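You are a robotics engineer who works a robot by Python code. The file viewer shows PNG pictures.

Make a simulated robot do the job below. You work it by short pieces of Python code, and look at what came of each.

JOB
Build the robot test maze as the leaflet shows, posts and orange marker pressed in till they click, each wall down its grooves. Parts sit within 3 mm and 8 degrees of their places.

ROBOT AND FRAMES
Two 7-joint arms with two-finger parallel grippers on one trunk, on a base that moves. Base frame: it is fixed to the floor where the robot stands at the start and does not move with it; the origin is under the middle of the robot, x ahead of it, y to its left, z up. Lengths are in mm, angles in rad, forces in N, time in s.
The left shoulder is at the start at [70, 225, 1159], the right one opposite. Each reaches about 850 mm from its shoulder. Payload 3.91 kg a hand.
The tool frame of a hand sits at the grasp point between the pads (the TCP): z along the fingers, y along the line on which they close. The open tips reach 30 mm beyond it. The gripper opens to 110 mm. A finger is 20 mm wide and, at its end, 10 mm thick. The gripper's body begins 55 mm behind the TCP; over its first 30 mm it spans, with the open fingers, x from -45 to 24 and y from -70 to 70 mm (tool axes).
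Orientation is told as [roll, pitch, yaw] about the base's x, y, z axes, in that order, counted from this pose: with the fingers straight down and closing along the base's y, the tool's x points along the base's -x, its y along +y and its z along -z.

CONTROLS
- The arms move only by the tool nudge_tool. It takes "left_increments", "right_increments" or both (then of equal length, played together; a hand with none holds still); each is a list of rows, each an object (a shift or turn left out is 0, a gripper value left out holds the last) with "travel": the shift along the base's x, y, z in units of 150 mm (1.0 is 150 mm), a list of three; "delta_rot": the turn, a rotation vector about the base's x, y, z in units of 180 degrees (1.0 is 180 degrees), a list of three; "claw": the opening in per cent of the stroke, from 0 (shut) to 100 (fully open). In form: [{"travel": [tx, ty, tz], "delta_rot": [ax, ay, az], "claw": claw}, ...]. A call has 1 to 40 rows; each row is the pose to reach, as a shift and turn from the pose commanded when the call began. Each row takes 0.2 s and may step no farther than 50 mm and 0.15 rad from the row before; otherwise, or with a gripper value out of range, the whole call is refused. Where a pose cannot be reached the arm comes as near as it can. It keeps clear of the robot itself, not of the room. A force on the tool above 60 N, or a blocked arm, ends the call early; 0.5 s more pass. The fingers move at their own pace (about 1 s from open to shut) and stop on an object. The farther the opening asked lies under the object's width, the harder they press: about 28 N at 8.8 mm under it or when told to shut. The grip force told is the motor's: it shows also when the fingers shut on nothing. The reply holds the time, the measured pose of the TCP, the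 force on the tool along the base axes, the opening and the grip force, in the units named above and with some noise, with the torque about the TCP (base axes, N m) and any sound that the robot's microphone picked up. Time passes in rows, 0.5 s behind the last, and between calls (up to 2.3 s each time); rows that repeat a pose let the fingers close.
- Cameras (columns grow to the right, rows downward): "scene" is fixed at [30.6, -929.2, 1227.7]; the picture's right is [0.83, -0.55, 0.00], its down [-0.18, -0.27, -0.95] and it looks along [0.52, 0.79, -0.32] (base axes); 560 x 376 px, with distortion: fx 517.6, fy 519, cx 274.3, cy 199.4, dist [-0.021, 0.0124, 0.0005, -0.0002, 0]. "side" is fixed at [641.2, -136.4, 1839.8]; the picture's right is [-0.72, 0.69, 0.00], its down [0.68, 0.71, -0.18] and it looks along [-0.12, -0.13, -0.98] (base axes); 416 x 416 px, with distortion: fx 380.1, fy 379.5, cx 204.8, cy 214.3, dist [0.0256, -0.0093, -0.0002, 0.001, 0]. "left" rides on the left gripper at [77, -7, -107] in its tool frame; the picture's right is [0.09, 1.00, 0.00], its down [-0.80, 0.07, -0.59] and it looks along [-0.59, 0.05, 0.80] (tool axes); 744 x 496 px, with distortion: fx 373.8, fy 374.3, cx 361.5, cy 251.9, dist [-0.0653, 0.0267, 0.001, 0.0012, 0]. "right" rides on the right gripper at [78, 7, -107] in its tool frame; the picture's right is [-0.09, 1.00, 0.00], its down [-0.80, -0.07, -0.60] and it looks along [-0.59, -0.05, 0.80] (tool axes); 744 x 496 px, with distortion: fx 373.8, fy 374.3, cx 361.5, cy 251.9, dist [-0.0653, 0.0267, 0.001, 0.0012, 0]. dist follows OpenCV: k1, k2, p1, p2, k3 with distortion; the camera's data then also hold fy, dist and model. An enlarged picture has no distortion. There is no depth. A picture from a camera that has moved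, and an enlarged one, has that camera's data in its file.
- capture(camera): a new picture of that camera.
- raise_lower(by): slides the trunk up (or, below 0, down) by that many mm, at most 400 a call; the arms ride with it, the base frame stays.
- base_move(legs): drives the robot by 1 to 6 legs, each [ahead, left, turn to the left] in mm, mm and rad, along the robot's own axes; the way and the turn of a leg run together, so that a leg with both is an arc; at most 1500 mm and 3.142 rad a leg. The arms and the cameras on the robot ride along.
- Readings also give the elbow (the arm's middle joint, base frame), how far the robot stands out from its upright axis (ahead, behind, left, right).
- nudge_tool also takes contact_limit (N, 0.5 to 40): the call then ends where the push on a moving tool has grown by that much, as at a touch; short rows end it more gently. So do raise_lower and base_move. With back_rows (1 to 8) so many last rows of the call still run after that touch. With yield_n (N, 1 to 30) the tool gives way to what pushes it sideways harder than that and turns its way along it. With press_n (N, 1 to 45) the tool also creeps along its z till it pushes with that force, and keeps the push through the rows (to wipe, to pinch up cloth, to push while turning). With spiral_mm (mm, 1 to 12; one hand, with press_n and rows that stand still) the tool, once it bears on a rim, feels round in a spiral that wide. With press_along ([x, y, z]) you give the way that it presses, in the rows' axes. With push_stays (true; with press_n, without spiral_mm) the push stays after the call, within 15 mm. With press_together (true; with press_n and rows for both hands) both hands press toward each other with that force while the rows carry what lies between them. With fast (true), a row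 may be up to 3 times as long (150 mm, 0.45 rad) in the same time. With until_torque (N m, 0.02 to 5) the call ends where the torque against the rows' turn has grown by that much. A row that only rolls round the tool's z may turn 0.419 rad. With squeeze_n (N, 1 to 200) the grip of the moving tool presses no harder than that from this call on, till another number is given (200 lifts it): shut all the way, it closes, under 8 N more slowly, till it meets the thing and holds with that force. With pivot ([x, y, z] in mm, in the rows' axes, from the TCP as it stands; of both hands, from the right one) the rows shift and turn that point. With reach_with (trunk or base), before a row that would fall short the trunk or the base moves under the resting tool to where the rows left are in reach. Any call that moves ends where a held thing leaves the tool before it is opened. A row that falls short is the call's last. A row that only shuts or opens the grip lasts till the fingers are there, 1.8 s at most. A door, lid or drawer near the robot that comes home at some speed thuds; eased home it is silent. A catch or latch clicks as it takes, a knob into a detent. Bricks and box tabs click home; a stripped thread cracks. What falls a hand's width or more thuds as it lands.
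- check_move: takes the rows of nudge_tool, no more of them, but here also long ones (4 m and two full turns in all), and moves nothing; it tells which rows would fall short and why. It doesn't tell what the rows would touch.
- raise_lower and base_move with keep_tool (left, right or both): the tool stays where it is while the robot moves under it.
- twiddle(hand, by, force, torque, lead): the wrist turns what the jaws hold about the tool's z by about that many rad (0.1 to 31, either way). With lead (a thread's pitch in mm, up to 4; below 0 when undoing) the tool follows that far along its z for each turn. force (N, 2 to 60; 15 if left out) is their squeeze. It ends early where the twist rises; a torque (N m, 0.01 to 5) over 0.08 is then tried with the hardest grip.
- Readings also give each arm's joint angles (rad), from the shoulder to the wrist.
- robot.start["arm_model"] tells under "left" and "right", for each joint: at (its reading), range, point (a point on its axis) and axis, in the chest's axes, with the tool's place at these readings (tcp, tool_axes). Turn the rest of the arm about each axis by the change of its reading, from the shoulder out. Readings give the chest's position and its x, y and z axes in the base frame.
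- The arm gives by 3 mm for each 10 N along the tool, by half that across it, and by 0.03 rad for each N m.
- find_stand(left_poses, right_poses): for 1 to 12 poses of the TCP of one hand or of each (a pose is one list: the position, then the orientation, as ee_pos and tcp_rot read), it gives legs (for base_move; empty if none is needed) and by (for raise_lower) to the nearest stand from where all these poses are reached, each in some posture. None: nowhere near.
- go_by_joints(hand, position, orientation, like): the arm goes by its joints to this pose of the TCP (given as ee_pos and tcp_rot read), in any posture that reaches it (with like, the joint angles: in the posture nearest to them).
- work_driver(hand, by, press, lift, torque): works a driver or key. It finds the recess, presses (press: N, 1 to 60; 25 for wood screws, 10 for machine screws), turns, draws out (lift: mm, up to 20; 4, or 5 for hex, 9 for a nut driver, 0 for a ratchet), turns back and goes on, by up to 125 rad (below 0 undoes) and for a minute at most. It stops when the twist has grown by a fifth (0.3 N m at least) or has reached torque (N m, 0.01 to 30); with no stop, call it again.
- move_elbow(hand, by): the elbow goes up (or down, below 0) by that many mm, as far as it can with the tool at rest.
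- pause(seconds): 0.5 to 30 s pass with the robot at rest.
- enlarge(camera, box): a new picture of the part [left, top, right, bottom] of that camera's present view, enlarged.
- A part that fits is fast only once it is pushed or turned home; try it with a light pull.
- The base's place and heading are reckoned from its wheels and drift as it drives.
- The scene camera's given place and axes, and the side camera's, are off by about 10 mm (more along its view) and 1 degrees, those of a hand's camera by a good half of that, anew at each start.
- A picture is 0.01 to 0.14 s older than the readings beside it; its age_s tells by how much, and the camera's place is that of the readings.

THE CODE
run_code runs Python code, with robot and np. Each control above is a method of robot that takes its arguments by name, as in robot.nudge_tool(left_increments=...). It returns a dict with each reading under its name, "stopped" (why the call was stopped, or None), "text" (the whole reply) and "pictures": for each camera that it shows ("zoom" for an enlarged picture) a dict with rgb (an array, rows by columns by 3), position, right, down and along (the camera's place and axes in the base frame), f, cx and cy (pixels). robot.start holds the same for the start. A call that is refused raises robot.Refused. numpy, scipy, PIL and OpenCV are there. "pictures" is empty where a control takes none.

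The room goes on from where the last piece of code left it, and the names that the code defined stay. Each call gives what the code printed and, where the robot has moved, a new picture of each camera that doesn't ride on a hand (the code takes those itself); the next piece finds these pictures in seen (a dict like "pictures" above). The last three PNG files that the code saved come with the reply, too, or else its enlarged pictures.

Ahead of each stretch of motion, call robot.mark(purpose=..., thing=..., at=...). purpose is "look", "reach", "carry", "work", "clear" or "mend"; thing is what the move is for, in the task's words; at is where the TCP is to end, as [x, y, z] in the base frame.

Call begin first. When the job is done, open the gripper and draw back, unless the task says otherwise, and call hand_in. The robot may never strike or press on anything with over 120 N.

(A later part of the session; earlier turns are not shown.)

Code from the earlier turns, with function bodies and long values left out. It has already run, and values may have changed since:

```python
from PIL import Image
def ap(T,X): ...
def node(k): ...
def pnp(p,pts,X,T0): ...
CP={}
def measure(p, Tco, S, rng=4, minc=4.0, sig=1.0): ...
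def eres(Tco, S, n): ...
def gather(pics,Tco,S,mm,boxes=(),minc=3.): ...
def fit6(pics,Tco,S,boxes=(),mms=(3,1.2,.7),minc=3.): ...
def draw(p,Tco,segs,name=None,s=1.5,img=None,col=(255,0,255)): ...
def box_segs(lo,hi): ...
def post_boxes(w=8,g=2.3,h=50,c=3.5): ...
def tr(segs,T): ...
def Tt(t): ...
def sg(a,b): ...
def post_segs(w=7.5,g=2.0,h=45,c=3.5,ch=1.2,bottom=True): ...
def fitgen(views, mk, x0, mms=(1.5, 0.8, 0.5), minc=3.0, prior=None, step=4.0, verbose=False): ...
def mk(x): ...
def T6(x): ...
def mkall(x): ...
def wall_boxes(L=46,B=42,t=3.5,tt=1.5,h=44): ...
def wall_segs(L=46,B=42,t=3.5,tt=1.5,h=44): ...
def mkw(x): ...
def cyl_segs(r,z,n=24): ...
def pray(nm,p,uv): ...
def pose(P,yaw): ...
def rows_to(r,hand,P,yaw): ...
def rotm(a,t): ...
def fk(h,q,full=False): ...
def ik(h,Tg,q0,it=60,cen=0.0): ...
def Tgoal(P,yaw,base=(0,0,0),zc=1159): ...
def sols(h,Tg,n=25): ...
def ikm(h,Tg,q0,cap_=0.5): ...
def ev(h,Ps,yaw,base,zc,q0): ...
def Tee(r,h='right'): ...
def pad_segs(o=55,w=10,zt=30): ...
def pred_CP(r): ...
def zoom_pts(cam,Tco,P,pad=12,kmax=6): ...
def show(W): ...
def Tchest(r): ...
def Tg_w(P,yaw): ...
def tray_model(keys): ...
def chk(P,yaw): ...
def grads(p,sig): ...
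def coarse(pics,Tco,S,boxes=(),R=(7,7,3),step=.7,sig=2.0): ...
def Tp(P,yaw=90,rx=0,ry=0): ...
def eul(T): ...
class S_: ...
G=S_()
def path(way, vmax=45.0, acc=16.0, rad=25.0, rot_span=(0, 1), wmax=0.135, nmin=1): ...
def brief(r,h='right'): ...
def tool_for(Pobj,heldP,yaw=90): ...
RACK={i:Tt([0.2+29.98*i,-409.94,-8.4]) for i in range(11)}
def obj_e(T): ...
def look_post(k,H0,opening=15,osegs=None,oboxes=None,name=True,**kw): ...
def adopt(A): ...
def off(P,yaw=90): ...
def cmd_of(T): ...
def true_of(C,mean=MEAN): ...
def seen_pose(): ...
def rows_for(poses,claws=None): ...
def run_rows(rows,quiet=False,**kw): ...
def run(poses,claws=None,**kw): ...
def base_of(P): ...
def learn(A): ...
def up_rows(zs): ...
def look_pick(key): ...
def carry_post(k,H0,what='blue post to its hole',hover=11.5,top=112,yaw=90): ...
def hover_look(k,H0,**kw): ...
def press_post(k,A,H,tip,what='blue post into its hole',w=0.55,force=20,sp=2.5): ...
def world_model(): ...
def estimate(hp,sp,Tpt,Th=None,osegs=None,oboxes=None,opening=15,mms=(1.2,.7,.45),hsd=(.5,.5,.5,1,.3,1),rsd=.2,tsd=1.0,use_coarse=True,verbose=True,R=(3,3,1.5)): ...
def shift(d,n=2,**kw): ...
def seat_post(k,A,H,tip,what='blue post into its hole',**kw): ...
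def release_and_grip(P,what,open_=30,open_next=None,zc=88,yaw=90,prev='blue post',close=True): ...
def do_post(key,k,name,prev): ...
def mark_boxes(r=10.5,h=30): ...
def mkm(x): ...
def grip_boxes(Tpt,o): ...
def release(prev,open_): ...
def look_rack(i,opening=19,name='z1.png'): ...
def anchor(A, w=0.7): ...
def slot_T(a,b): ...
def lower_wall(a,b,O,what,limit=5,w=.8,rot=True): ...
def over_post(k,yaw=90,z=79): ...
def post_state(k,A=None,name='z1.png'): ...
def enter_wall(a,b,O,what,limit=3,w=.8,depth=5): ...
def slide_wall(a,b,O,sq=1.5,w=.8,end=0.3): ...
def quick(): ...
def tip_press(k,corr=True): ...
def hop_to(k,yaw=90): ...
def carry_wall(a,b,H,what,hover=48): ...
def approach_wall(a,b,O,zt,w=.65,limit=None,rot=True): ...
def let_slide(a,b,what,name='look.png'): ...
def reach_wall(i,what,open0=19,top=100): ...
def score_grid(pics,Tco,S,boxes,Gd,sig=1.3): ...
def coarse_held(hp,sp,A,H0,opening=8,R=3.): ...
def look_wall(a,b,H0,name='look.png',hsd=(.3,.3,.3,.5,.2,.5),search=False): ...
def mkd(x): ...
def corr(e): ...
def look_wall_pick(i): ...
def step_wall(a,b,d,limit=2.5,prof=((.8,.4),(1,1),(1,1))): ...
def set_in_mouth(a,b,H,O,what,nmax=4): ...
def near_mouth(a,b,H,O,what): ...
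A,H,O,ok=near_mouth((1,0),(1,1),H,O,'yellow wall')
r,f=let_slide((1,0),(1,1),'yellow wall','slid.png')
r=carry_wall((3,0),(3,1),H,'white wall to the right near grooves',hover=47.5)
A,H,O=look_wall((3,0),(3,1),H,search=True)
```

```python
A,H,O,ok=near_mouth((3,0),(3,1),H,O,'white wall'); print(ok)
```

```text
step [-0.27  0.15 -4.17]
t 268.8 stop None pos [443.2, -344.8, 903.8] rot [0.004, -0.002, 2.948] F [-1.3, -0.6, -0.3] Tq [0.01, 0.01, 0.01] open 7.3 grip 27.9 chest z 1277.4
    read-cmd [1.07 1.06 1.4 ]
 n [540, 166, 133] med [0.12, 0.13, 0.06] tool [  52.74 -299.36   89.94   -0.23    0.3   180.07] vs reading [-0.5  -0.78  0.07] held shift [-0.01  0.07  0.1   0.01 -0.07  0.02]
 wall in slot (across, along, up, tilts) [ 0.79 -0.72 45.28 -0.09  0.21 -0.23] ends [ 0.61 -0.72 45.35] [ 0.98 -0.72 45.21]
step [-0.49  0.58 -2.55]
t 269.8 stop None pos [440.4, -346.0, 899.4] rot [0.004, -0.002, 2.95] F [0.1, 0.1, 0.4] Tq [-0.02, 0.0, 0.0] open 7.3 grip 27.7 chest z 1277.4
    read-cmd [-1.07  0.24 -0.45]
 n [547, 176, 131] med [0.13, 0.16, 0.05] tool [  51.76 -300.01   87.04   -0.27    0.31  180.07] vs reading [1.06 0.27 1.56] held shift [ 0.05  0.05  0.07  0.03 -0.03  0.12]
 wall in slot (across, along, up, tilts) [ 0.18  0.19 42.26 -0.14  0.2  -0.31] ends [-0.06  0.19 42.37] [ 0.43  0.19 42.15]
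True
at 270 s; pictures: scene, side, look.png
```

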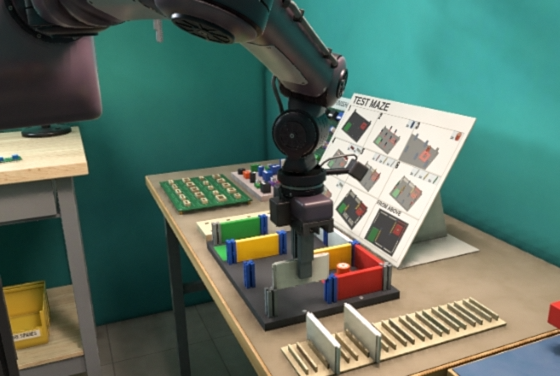

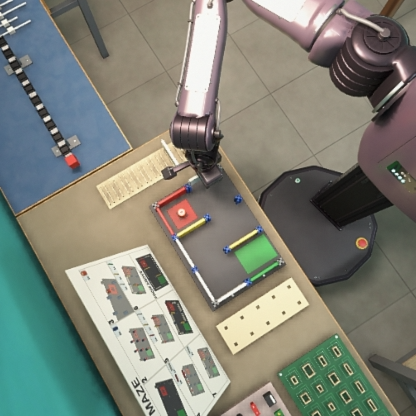

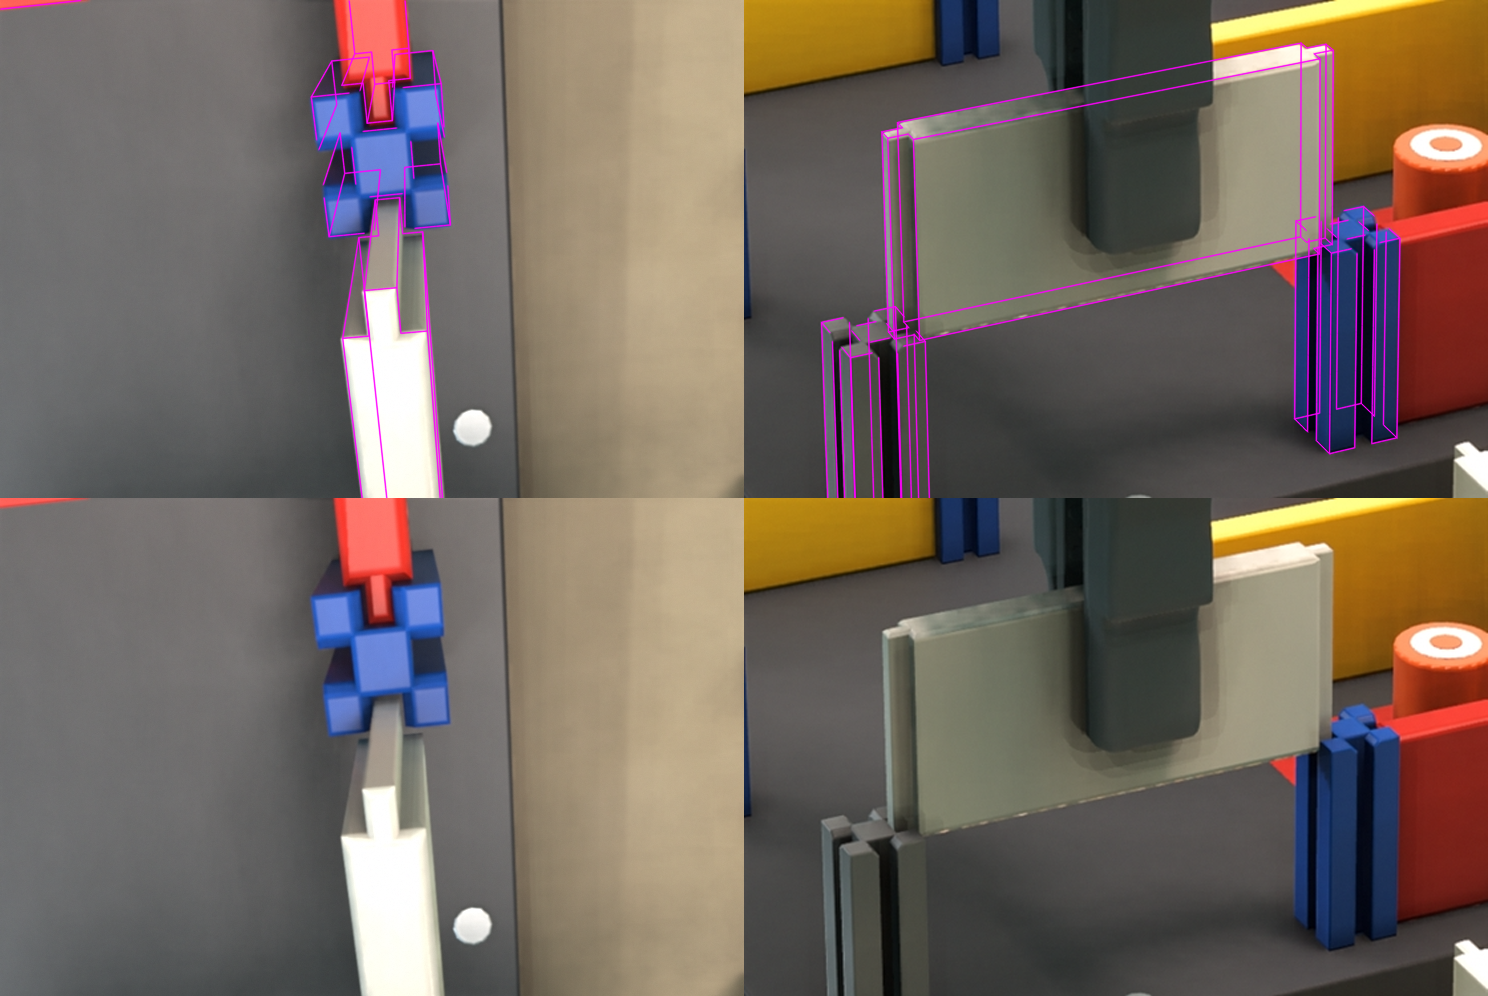

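```python
def carry_wall(a,b,H,what,hover=48,up=76):
    Ts,yaw=slot_T(a,b); goal=tool_for(Ts[:3,3]+[0,0,hover],H[:3,3],yaw); S=G.true[:3,3].copy(); top=H[2,3]+up
    L=np.linalg.norm(goal[:2,3]-S[:2])+top-S[2]+32; f0=(top-S[2]-18)/L
    ps_=path([[S[0],S[1],top],[goal[0,3],goal[1,3],top],goal],rad=20,rot_span=(f0,1-22/L))
    c=robot.check_move(right_increments=rows_for(ps_))['text']; assert 'every row' in c,c
    robot.mark(purpose='carry',thing=what,at=base_of(goal[:3,3]-[0,0,hover-44]))
    r=run(ps_+[ps_[-1]]); assert not r['stopped'] and 'pop' not in r['text']; return r
r,f=let_slide((3,0),(3,1),'white wall','slid.png'); assert abs(f[1])<1.2 and 'pop' not in r['text']
H=reach_wall(3,'white wall')
r=carry_wall((1,0),(2,0),H,'white wall to the near middle grooves',hover=47.5)
A,H,O=look_wall((1,0),(2,0),H,search=True); learn(A)
```

```text
t 270.6 stop None pos [440.6, -346.0, 899.6] rot [0.004, -0.002, 2.95] F [0.5, -0.6, 0.5] Tq [-0.02, 0.02, -0.03] open 12.2 grip 0.0 chest z 1277.4
    read-cmd [-0.87  0.24 -0.25]
 wall across, height, tilt [-0.07  0.09  0.06] 99 0.07 heard None
t 274.9 stop None pos [458.0, -462.1, 850.0] rot [-0.002, 0.002, 1.378] F [0.3, 1.2, 0.3] Tq [0.03, 0.03, -0.02] open 7.1 grip 27.7 chest z 1277.4
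    read-cmd [ 0.07 -0.55 -0.33]
 wall in tool [ 0.17 -0.1  45.32] [ 0.  -0.7  0. ]
t 279.0 stop None pos [421.1, -187.2, 904.3] rot [-0.002, 0.004, 1.378] F [-0.7, 0.2, -0.5] Tq [0.01, -0.02, -0.01] open 7.1 grip 27.9 chest z 1277.4
    read-cmd [ 0.71  0.6  -1.49]
 held search [ 0.   -0.25  0.75]
 n [365, 166, 98] med [0.08, 0.08, 0.08] tool [   0.55 -148.63   91.3     0.08   -0.27   90.12] vs reading [ 0.06  0.46 -0.47] held shift [-0.05 -0.1  -0.03  0.02 -0.09 -0.21]
 wall in slot (across, along, up, tilts) [ 0.9   1.07 46.95  0.18 -0.22  0.15] ends [ 1.02  1.07 46.8 ] [ 0.79  1.07 47.09]
at 279 s; pictures: scene, side, slid.png, pick.png, look.png
```

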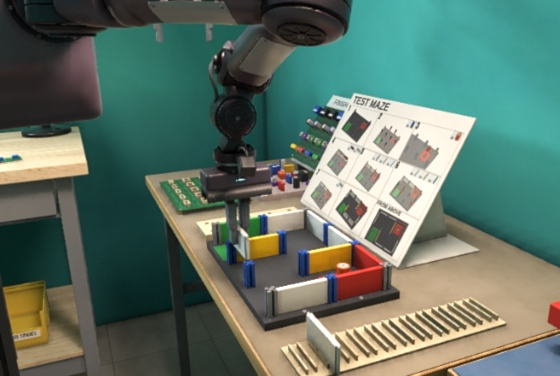

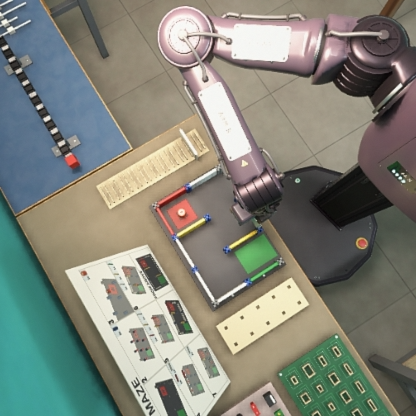

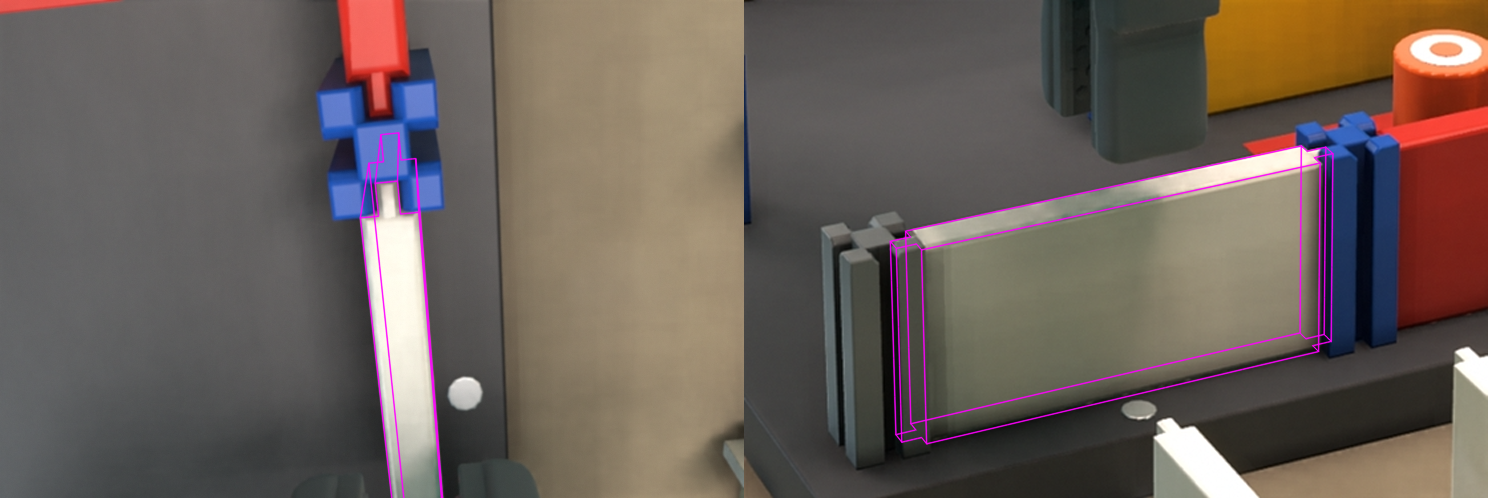

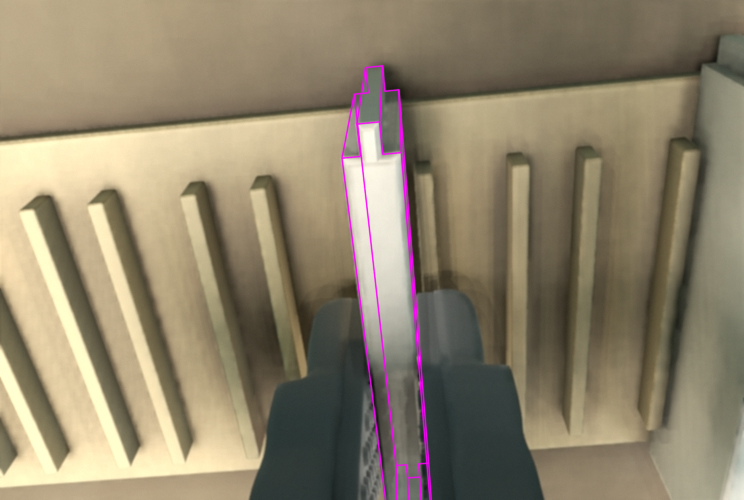

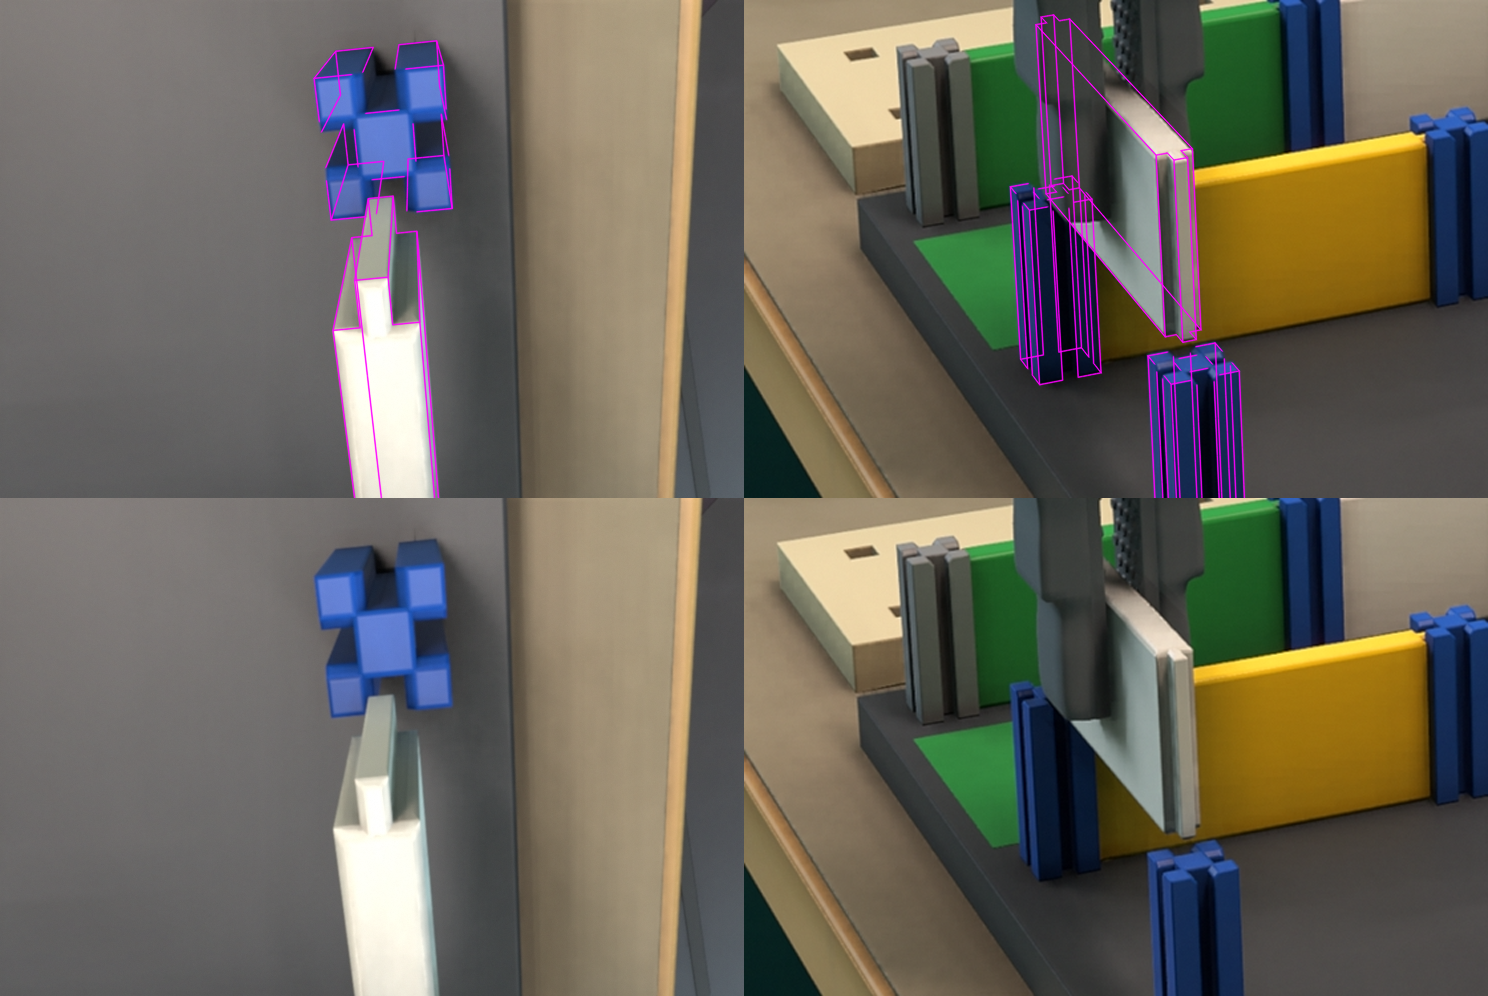

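```python
A,H,O,ok=near_mouth((1,0),(2,0),H,O,'white wall'); print(ok)
```

```text
step [-0.6  -0.77 -1.5 ]
t 280.1 stop None pos [419.6, -188.5, 902.8] rot [-0.002, 0.004, 1.378] F [0.4, 0.5, 0.3] Tq [0.02, 0.0, 0.01] open 7.1 grip 27.6 chest z 1277.4
    read-cmd [-0.05 -0.06 -1.49]
 n [364, 167, 80] med [0.09, 0.06, 0.04] tool [   0.46 -150.22   90.3     0.11   -0.28   90.11] vs reading [1.19 0.33 0.14] held shift [-0.09  0.1   0.02  0.11 -0.02 -0.17]
 wall in slot (across, along, up, tilts) [ 0.77 -0.67 46.12  0.12 -0.13  0.13] ends [ 0.87 -0.67 46.02] [ 0.66 -0.67 46.21]
step [-0.47  0.54 -3.41]
t 281.0 stop None pos [420.2, -188.8, 902.2] rot [-0.002, 0.004, 1.378] F [0.5, 0.1, -0.8] Tq [0.03, -0.03, -0.01] open 7.1 grip 28.2 chest z 1277.4
    read-cmd [ 0.9  -0.98  1.32]
 n [355, 161, 78] med [0.07, 0.06, 0.04] tool [   0.25 -150.23   87.51    0.07   -0.3    90.08] vs reading [ 0.32  0.5  -2.05] held shift [-0.    0.04 -0.01 -0.   -0.    0.04]
 wall in slot (across, along, up, tilts) [ 0.58 -0.74 43.29  0.04 -0.16  0.11] ends [ 0.67 -0.74 43.26] [ 0.49 -0.74 43.32]
step [-0.29  0.89 -1.  ]
t 282.0 stop None pos [419.3, -187.4, 899.3] rot [-0.002, 0.004, 1.378] F [-0.4, -0.1, -0.5] Tq [0.02, -0.01, 0.0] open 7.1 grip 28.4 chest z 1277.4
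    heard: pop
    read-cmd [ 0.11 -0.51 -0.58]
 n [365, 165, 92] med [0.07, 0.06, 0.08] tool [  -0.44 -148.84   86.16    0.07   -0.28   90.09] vs reading [ 0.79  0.69 -0.52] held shift [ 0.05 -0.11 -0.01 -0.04  0.   -0.06]
 wall in slot (across, along, up, tilts) [-0.09  0.77 42.    0.14 -0.19  0.13] ends [ 0.02  0.77 41.89] [-0.2   0.77 42.11]
False
at 282 s; pictures: scene, side, look.png
```

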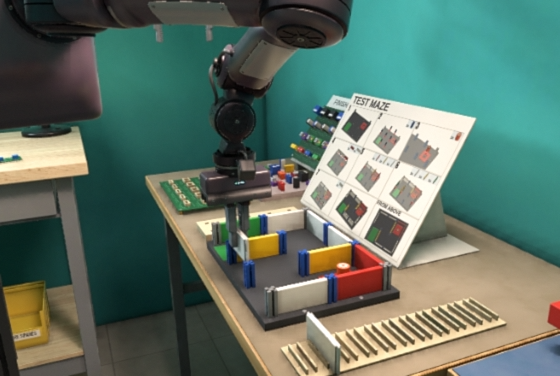

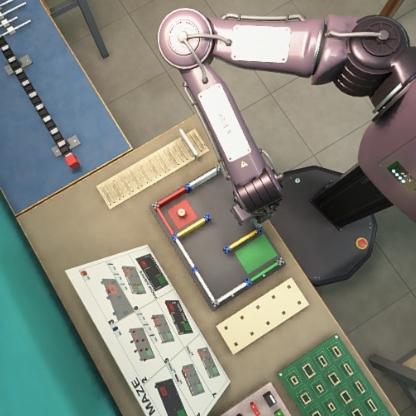

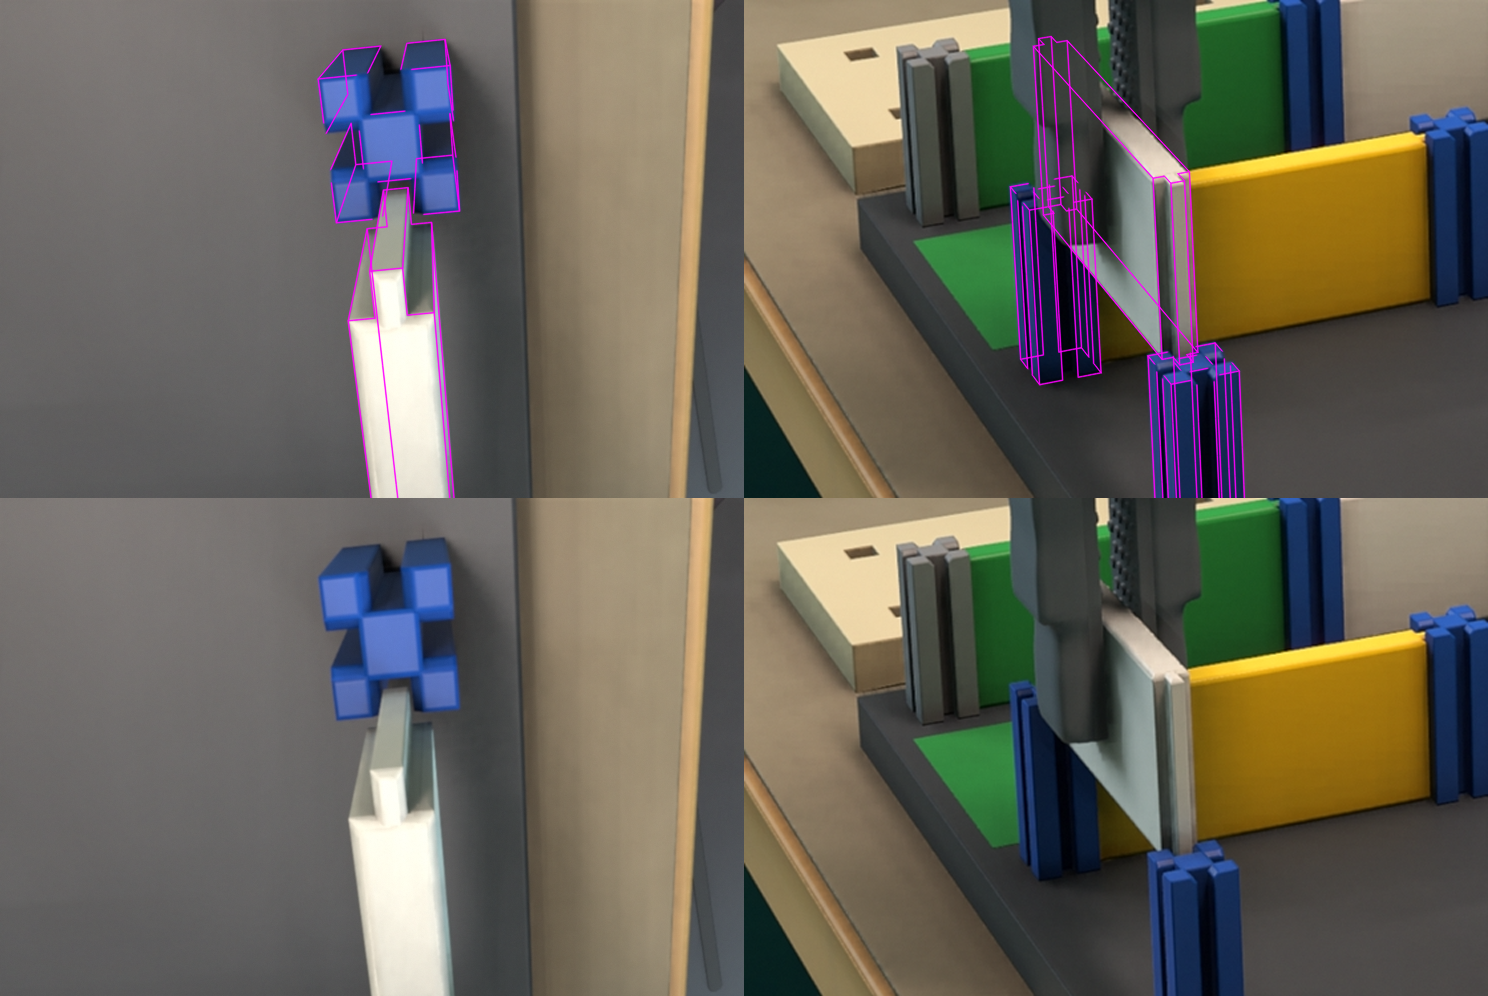

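```python
print(brief(G.log[-1][2]) if callable(brief) else None)
print(G.log[-1][2]['text'])
import inspect
```

```text
t 282.0 stop None pos [419.3, -187.4, 899.3] rot [-0.002, 0.004, 1.378] F [-0.4, -0.1, -0.5] Tq [0.02, -0.01, 0.0] open 7.1 grip 28.4 chest z 1277.4
    heard: pop
None
time_s: 282.0
left_ee_pos: [550.7, 276.3, 1226.9]
left_tcp_rot: [0.003, 0.002, 0.902]
left_wrist_force: [0.3, 0.1, -0.2]
left_wrist_torque: [-0.01, 0.02, 0.02]
left_opening: 109.9
left_gripper_force: 0.0
left_joint angles: [2.826, 0.66, -2.553, 1.885, -1.318, 0.826, -2.96]
left_elbow: [273.7, 405.9, 1505.9]
right_ee_pos: [419.3, -187.4, 899.3]
right_tcp_rot: [-0.002, 0.004, 1.378]
right_wrist_force: [-0.4, -0.1, -0.5]
right_wrist_torque: [0.02, -0.01, 0.0]
right_opening: 7.1
right_gripper_force: 28.4
right_joint angles: [1.515, 0.951, -1.984, 2.274, -1.232, -0.323, 1.468]
right_elbow: [369.7, -454.4, 1259.4]
right joints allow a turn about the tool's z of: [1.571, -4.538]
trunk travel left (down, up): [-772.0, 168.0]
robot x, y, heading: [109.0, 5.3, 0.003]
stands out: [501.0, 265.0, 480.0, 531.0]
chest position: [115.5, 5.0, 1277.4]
chest axes: [[1.0, -0.0005, -0.0034], [0.0005, 1.0, 0.0], [0.0034, 0.0, 1.0]]
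heard: pop
at 282 s; pictures: none, as the robot has not moved
```

```python
r,f=let_slide((1,0),(2,0),'white wall','slid.png')
print(f, r.get('heard'))
```

```text
t 283.0 stop None pos [418.8, -187.6, 898.8] rot [-0.002, 0.004, 1.378] F [-0.3, 0.0, 1.0] Tq [0.01, 0.02, 0.0] open 12.1 grip 0.0 chest z 1277.4
    read-cmd [-0.39 -0.71 -1.08]
 wall across, height, tilt [-0.22  0.44 -0.49] 87 0.09 heard None
[-0.22  0.44 -0.49] None
at 283 s; pictures: scene, side, slid.png
```

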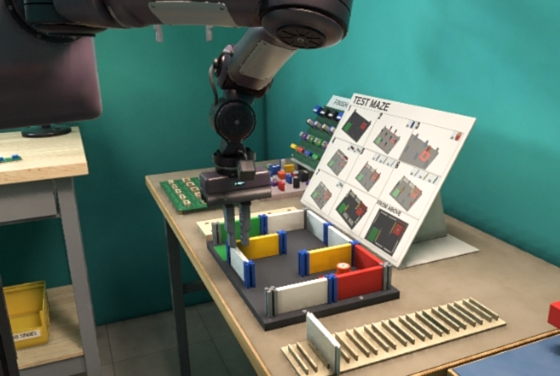

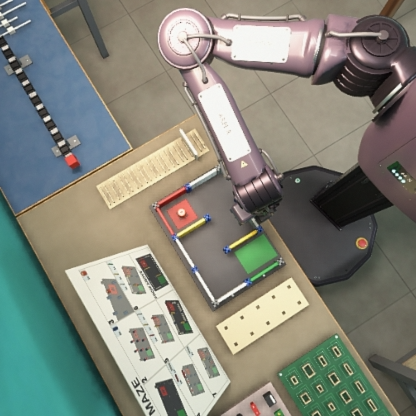

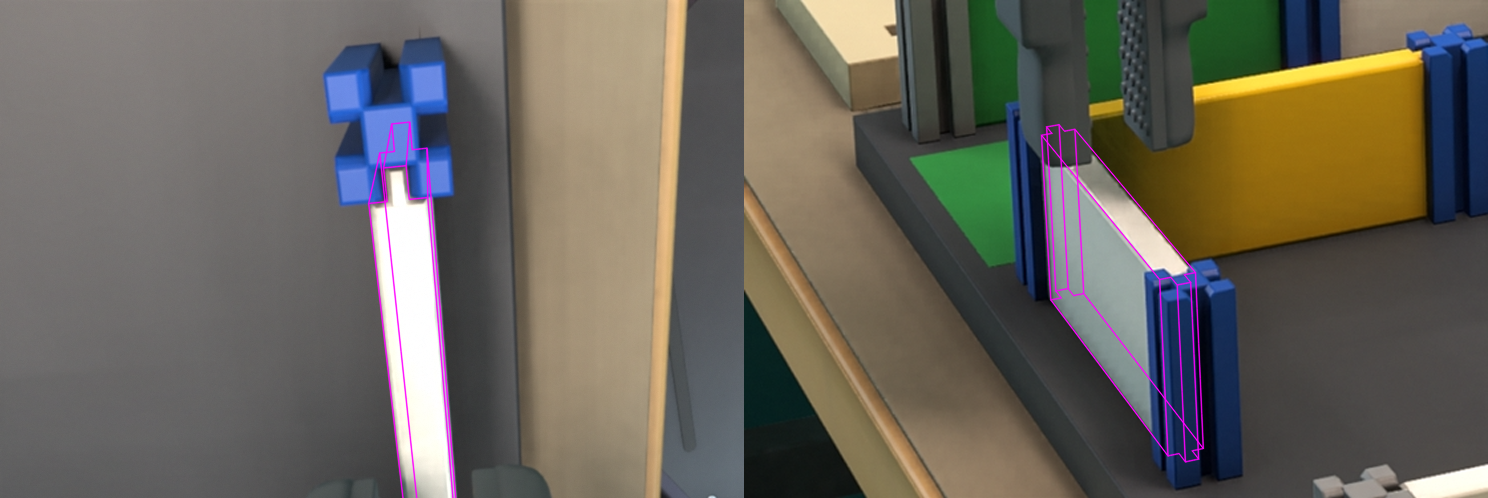

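```python
for k in [(1,0),(2,0)]:
    try: print(k, post_state(k))
    except Exception as e: print(k,e)
print(G.true[:3,3], seen_pose()[:3,3])
```

```text
(1, 0) [-0.09  0.   -0.05 -0.11  0.02 -0.01] 28 0.02
(1, 0) [-0.09  0.   -0.05 -0.11  0.02 -0.01]
(2, 0) [-0.04 -0.01  0.21  0.53 -0.18 -0.32] 64 0.08
(2, 0) [-0.04 -0.01  0.21  0.53 -0.18 -0.32]
[  -0.83 -149.1    86.46] [  -1.69 -149.83   86.19]
at 283 s; pictures: z1.png
```

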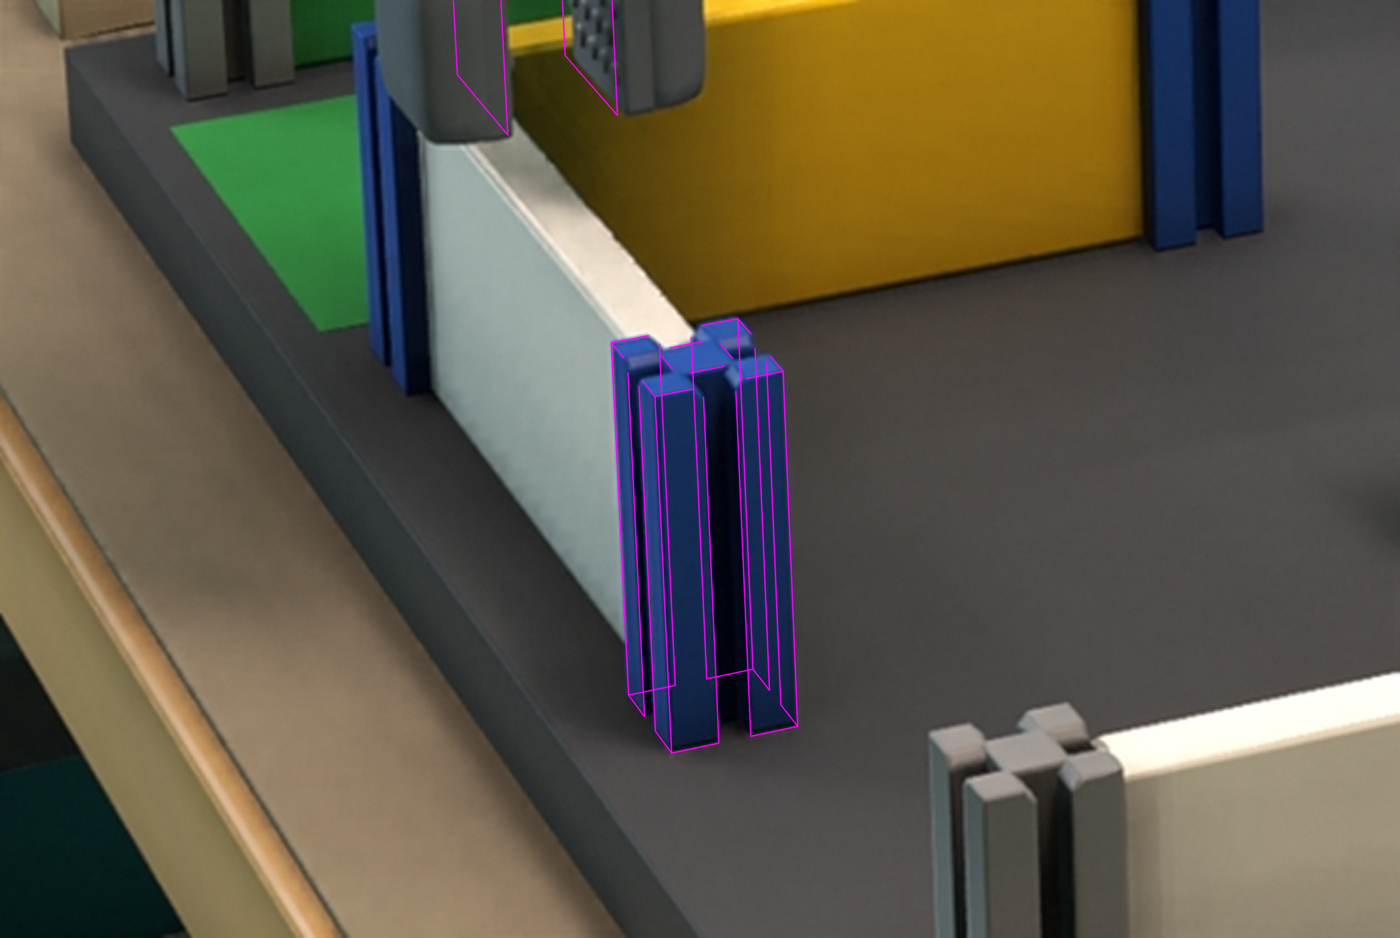

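```python
ims=[]
for k in [(2,0),(1,0),(1,1),(3,1),(2,1)]:
    n=node(k)
    p=zoom_pts('scene',CP['scene'],[n+[0,0,3]])
    im=p['rgb']; print(k,im.shape,p['f'])
    h,w=im.shape[:2]
    c=im[h//2-60:h//2+60,w//2-80:w//2+80]
    c=np.clip((c/255.)**0.6*255,0,255).astype(np.uint8)
    ims.append(np.array(Image.fromarray(c).resize((640,480),Image.BICUBIC)))
ims.append(np.zeros_like(ims[0]))
Image.fromarray(np.vstack([np.hstack(ims[:3]),np.hstack(ims[3:])])).save('feet.png')
```

```text
(2, 0) (375, 560, 3) 3087.1
(1, 0) (375, 560, 3) 3082.2
(1, 1) (375, 560, 3) 3091.3
(3, 1) (375, 560, 3) 3082.9
(2, 1) (375, 560, 3) 3087.1
at 283 s; pictures: feet.png
```

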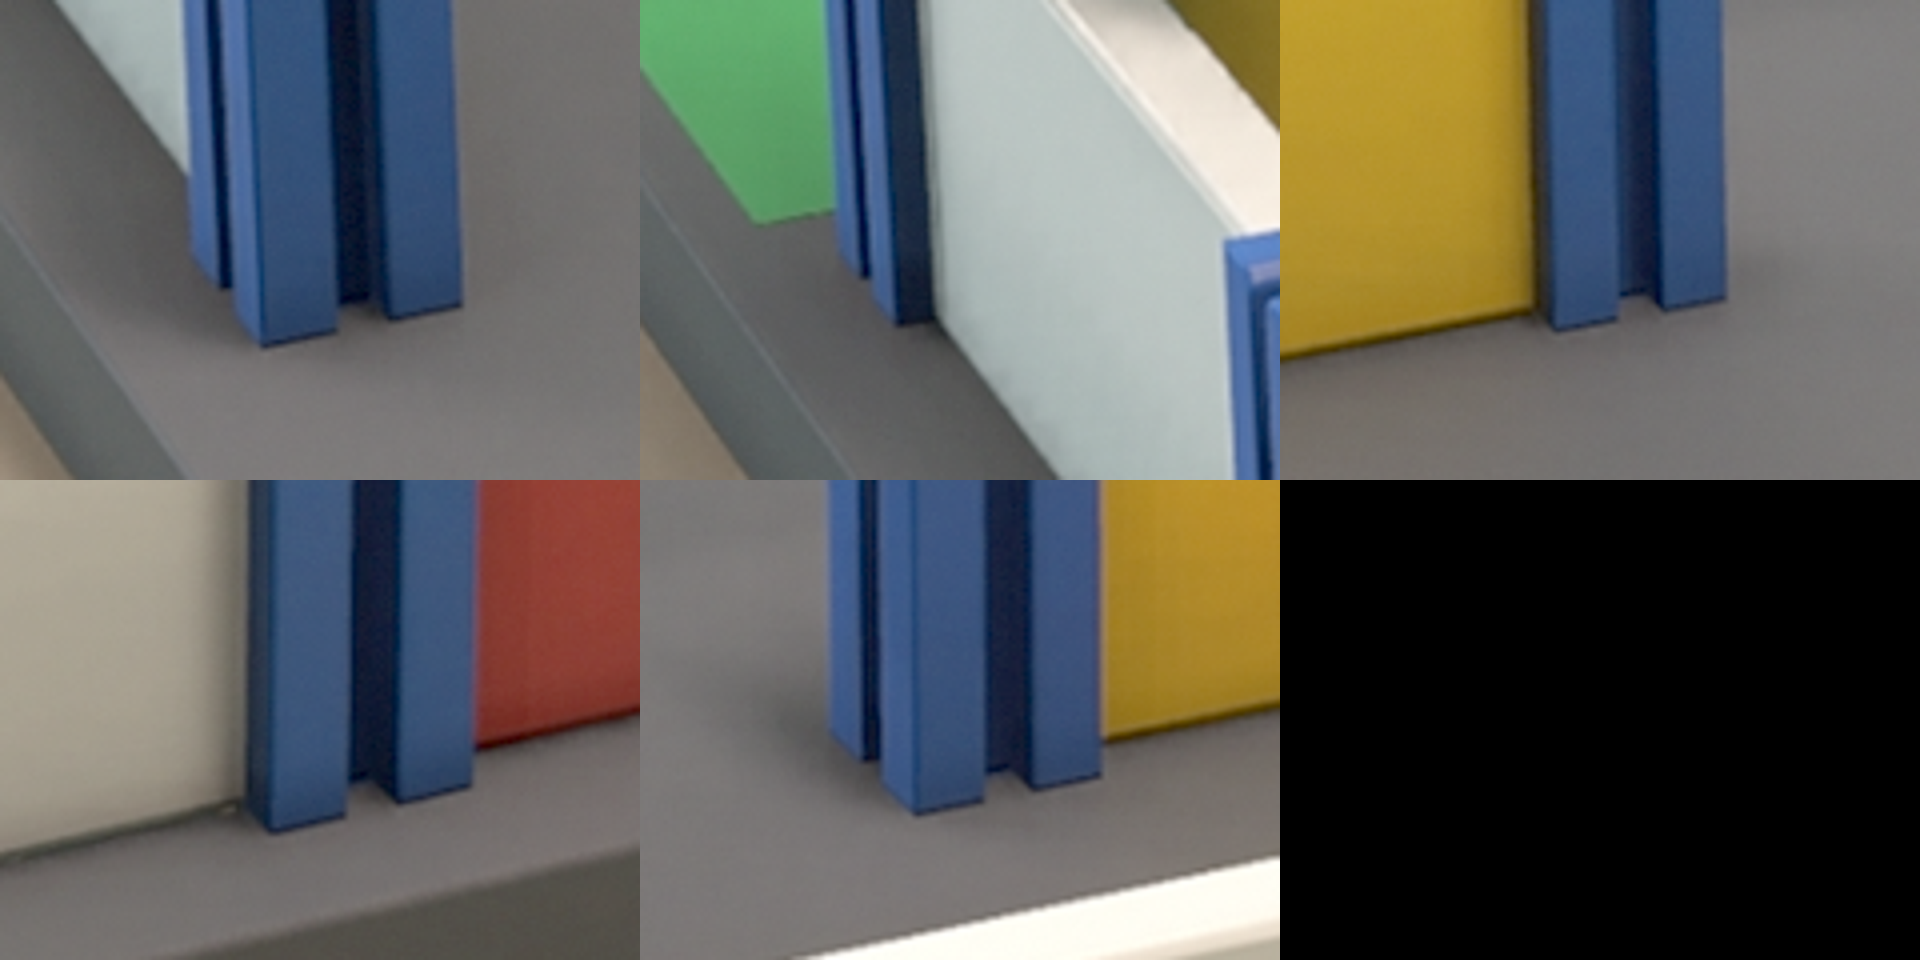

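```python
r=over_post((1,0))
print(seen_pose()[:3,3], r['stopped'])
r=tip_press((1,0))
print(r.get('heard'), r['stopped'], seen_pose()[:3,3])
post_state((1,0))
```

```text
t 284.6 stop None pos [430.1, -138.4, 891.3] rot [0.0, 0.004, 1.378] F [0.3, 0.3, 0.1] Tq [-0.01, 0.03, 0.0] open 0.2 grip 20.3 chest z 1277.9
    read-cmd [ 0.09  0.85 -0.58]
[ -0.08 -99.15  78.88] None
t 286.1 stop None pos [430.6, -139.6, 888.5] rot [-0.002, 0.004, 1.378] F [0.2, -1.6, 16.1] Tq [0.0, 0.07, -0.02] open 0.2 grip 20.5 chest z 1277.9
    heard: snap
    read-cmd [0. 0. 0.]
snap None [   0.65 -100.24   76.08]
(1, 0) [-0.11  0.    0.01 -0.13  0.05  0.13] 33 0.01
at 286 s; pictures: scene, side, z1.png
```

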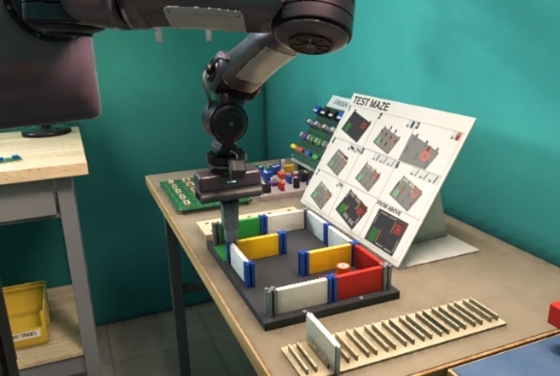

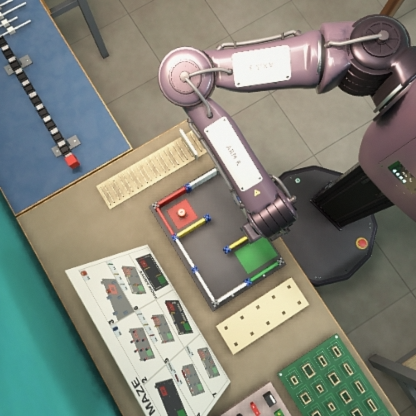

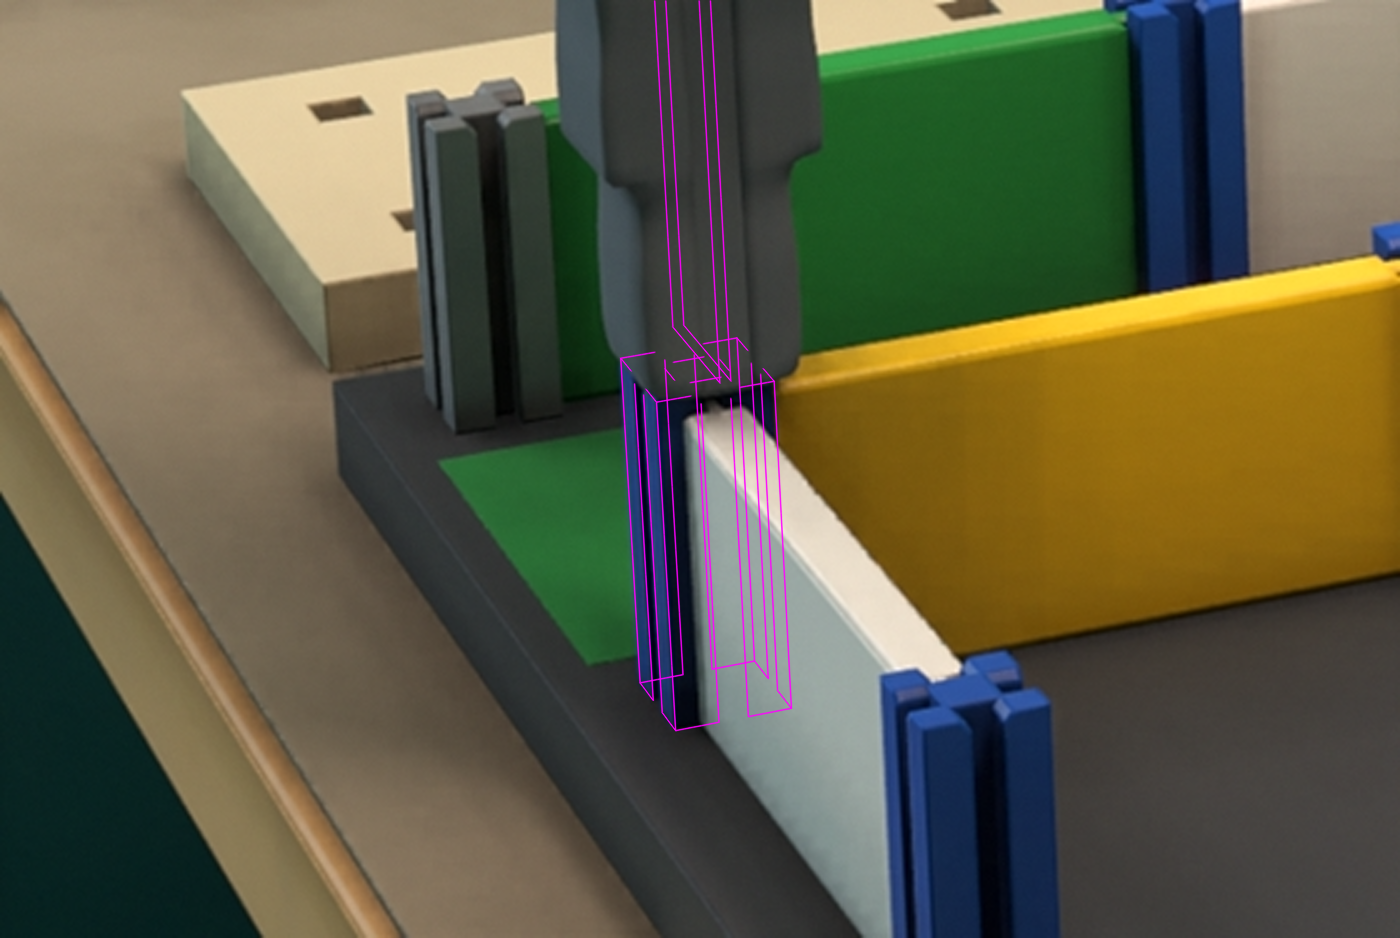

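```python
print([(q['time_s'],q.get('heard')) for _,_,q in G.log if 'heard' in q['text']])
print(G.cmd[:3,3],G.true[:3,3],seen_pose()[:3,3])
```

```text
[(37.8, 'snap'), (48.4, 'snap'), (59.0, 'snap'), (73.5, 'snap'), (87.3, 'snap'), (99.5, 'snap'), (112.8, 'snap'), (113.4, 'pop'), (115.0, 'snap'), (126.3, 'snap'), (139.2, 'pop'), (159.3, 'snap'), (169.1, 'pop'), (171.2, 'pop'), (177.7, 'snap'), (181.2, 'snap'), (282.0, 'pop'), (286.1, 'snap')]
[ 430.6 -139.6  888.5] [   0.65 -100.24   75.63] [   0.65 -100.24   76.08]
at 286 s; pictures: none, as the robot has not moved
```

```python
print('log starts',G.log[0][2]['time_s'])
G.cmd[2,3]-=0.28*16+1.0; G.true=true_of(G.cmd)
def reach_wall2(i,what,top=106):
    P=RACK[i][:3,3]+[0,0,45.2]; S=G.true[:3,3].copy()
    robot.mark(purpose='reach',thing=what,at=base_of(P))
    L=np.linalg.norm(P[:2]-S[:2])+top-S[2]+top-P[2]; f0=max(90-S[2],0)/L
    ps_=path([[S[0],S[1],top],[P[0],P[1],top],Tp(P)],rad=20,rot_span=(f0,1-(top-P[2]-10)/L))
    print(np.round([p_[:3,3] for p_ in ps_],1))
    cl=[2 if (j<len(ps_)/2 and p_[2,3]<92) else 19 for j,p_ in enumerate(ps_)]
    return ps_,cl
ps_,cl=reach_wall2(1,'white wall')
print(cl, robot.check_move(right_increments=rows_for(ps_))['text'])
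```

```text
log starts 26.7
[[   0.7 -100.2   77.6]
 [   0.9 -102.3   96.6]
 [   2.2 -116.2  105.8]
 [   5.  -145.7  106. ]
 [   9.  -187.4  106. ]
 [  13.1 -230.4  106. ]
 [  17.2 -273.5  106. ]
 [  21.3 -316.6  106. ]
 [  25.1 -356.4  106. ]
 [  27.9 -386.2  106. ]
 [  29.7 -404.7  101.2]
 [  30.2 -409.9   82.6]
 [  30.2 -409.9   57.1]
 [  30.2 -409.9   41.6]
 [  30.2 -409.9   36.4]]
[2, 19, 19, 19, 19, 19, 19, 19, 19, 19, 19, 19, 19, 19, 19] every row is in reach
at 286 s; pictures: scene, side
```

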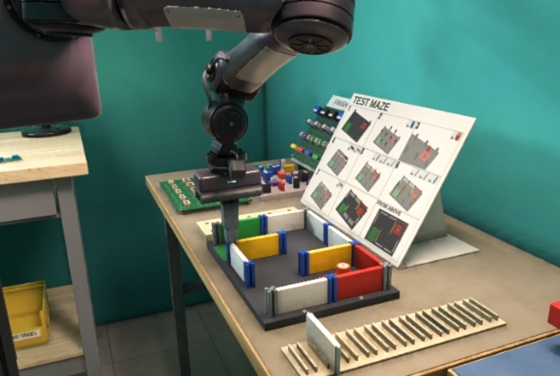

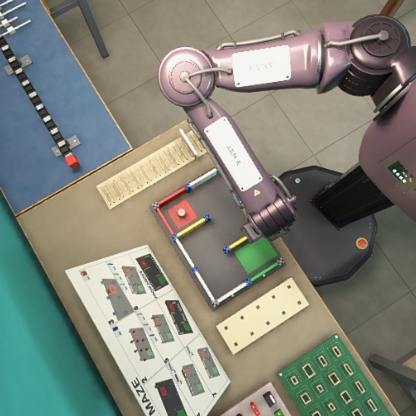

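```python
cl[1]=2
r=run(ps_+[ps_[-1]]*2,claws=cl+[19,0]); print(r['stopped'], r.get('heard'), r['right_opening'])
assert not r['stopped'] and 'pop' not in r['text'] and 6<r['right_opening']<9
H=look_wall_pick(1)
print(obj_e(H))
```

```text
t 290.8 stop None pos [398.8, -449.7, 851.1] rot [-0.002, 0.002, 1.378] F [-1.5, 0.7, 0.4] Tq [0.0, 0.03, -0.04] open 7.1 grip 28.0 chest z 1274.0
    read-cmd [-0.65  0.06  0.71]
None None 7.1
 wall in tool [-0.37 -0.1  46.36] [0.  0.3 0. ]
[ -0.37  -0.1   46.36 180.     0.   -90.  ]
at 291 s; pictures: scene, side, pick.png
```

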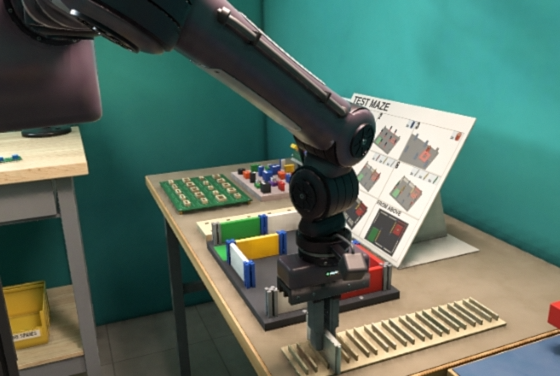

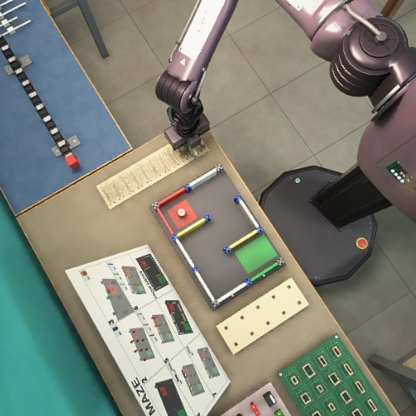

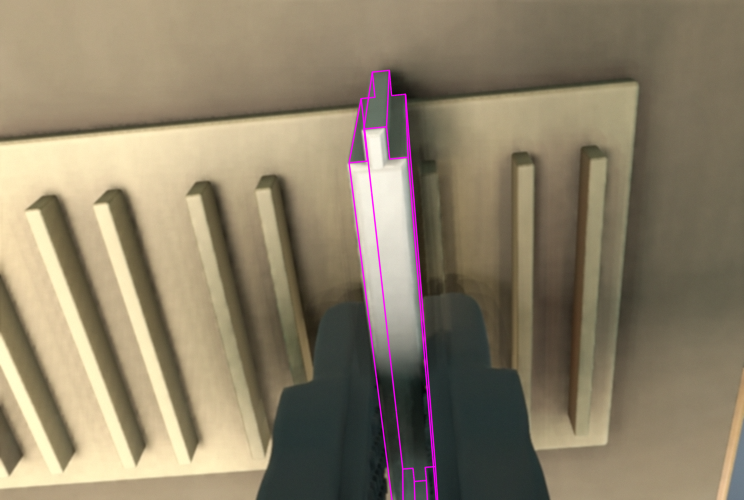

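```python
r=carry_wall((2,0),(3,0),H,'white wall to the near right grooves',hover=47.5)
A,H,O=look_wall((2,0),(3,0),H,search=True); learn(A)
```

```text
t 293.6 stop None pos [400.6, -284.9, 908.1] rot [-0.004, 0.002, 1.378] F [-0.8, -0.2, -0.2] Tq [0.0, -0.03, -0.01] open 7.1 grip 28.0 chest z 1275.6
    read-cmd [-0.3   1.52  0.66]
 held search [ 0.   -0.25  0.75]
 n [535, 167, 85] med [0.12, 0.05, 0.04] tool [  -0.14 -249.07   94.07    0.08   -0.3    90.06] vs reading [ 0.54 -0.13 -0.9 ] held shift [-0.11  0.06 -0.23 -0.14 -0.06 -0.5 ]
 wall in slot (across, along, up, tilts) [ 0.17  1.21 48.97  0.03 -0.2   0.29] ends [ 0.41  1.21 48.95] [-0.06  1.21 48.99]
at 294 s; pictures: scene, side, look.png
```

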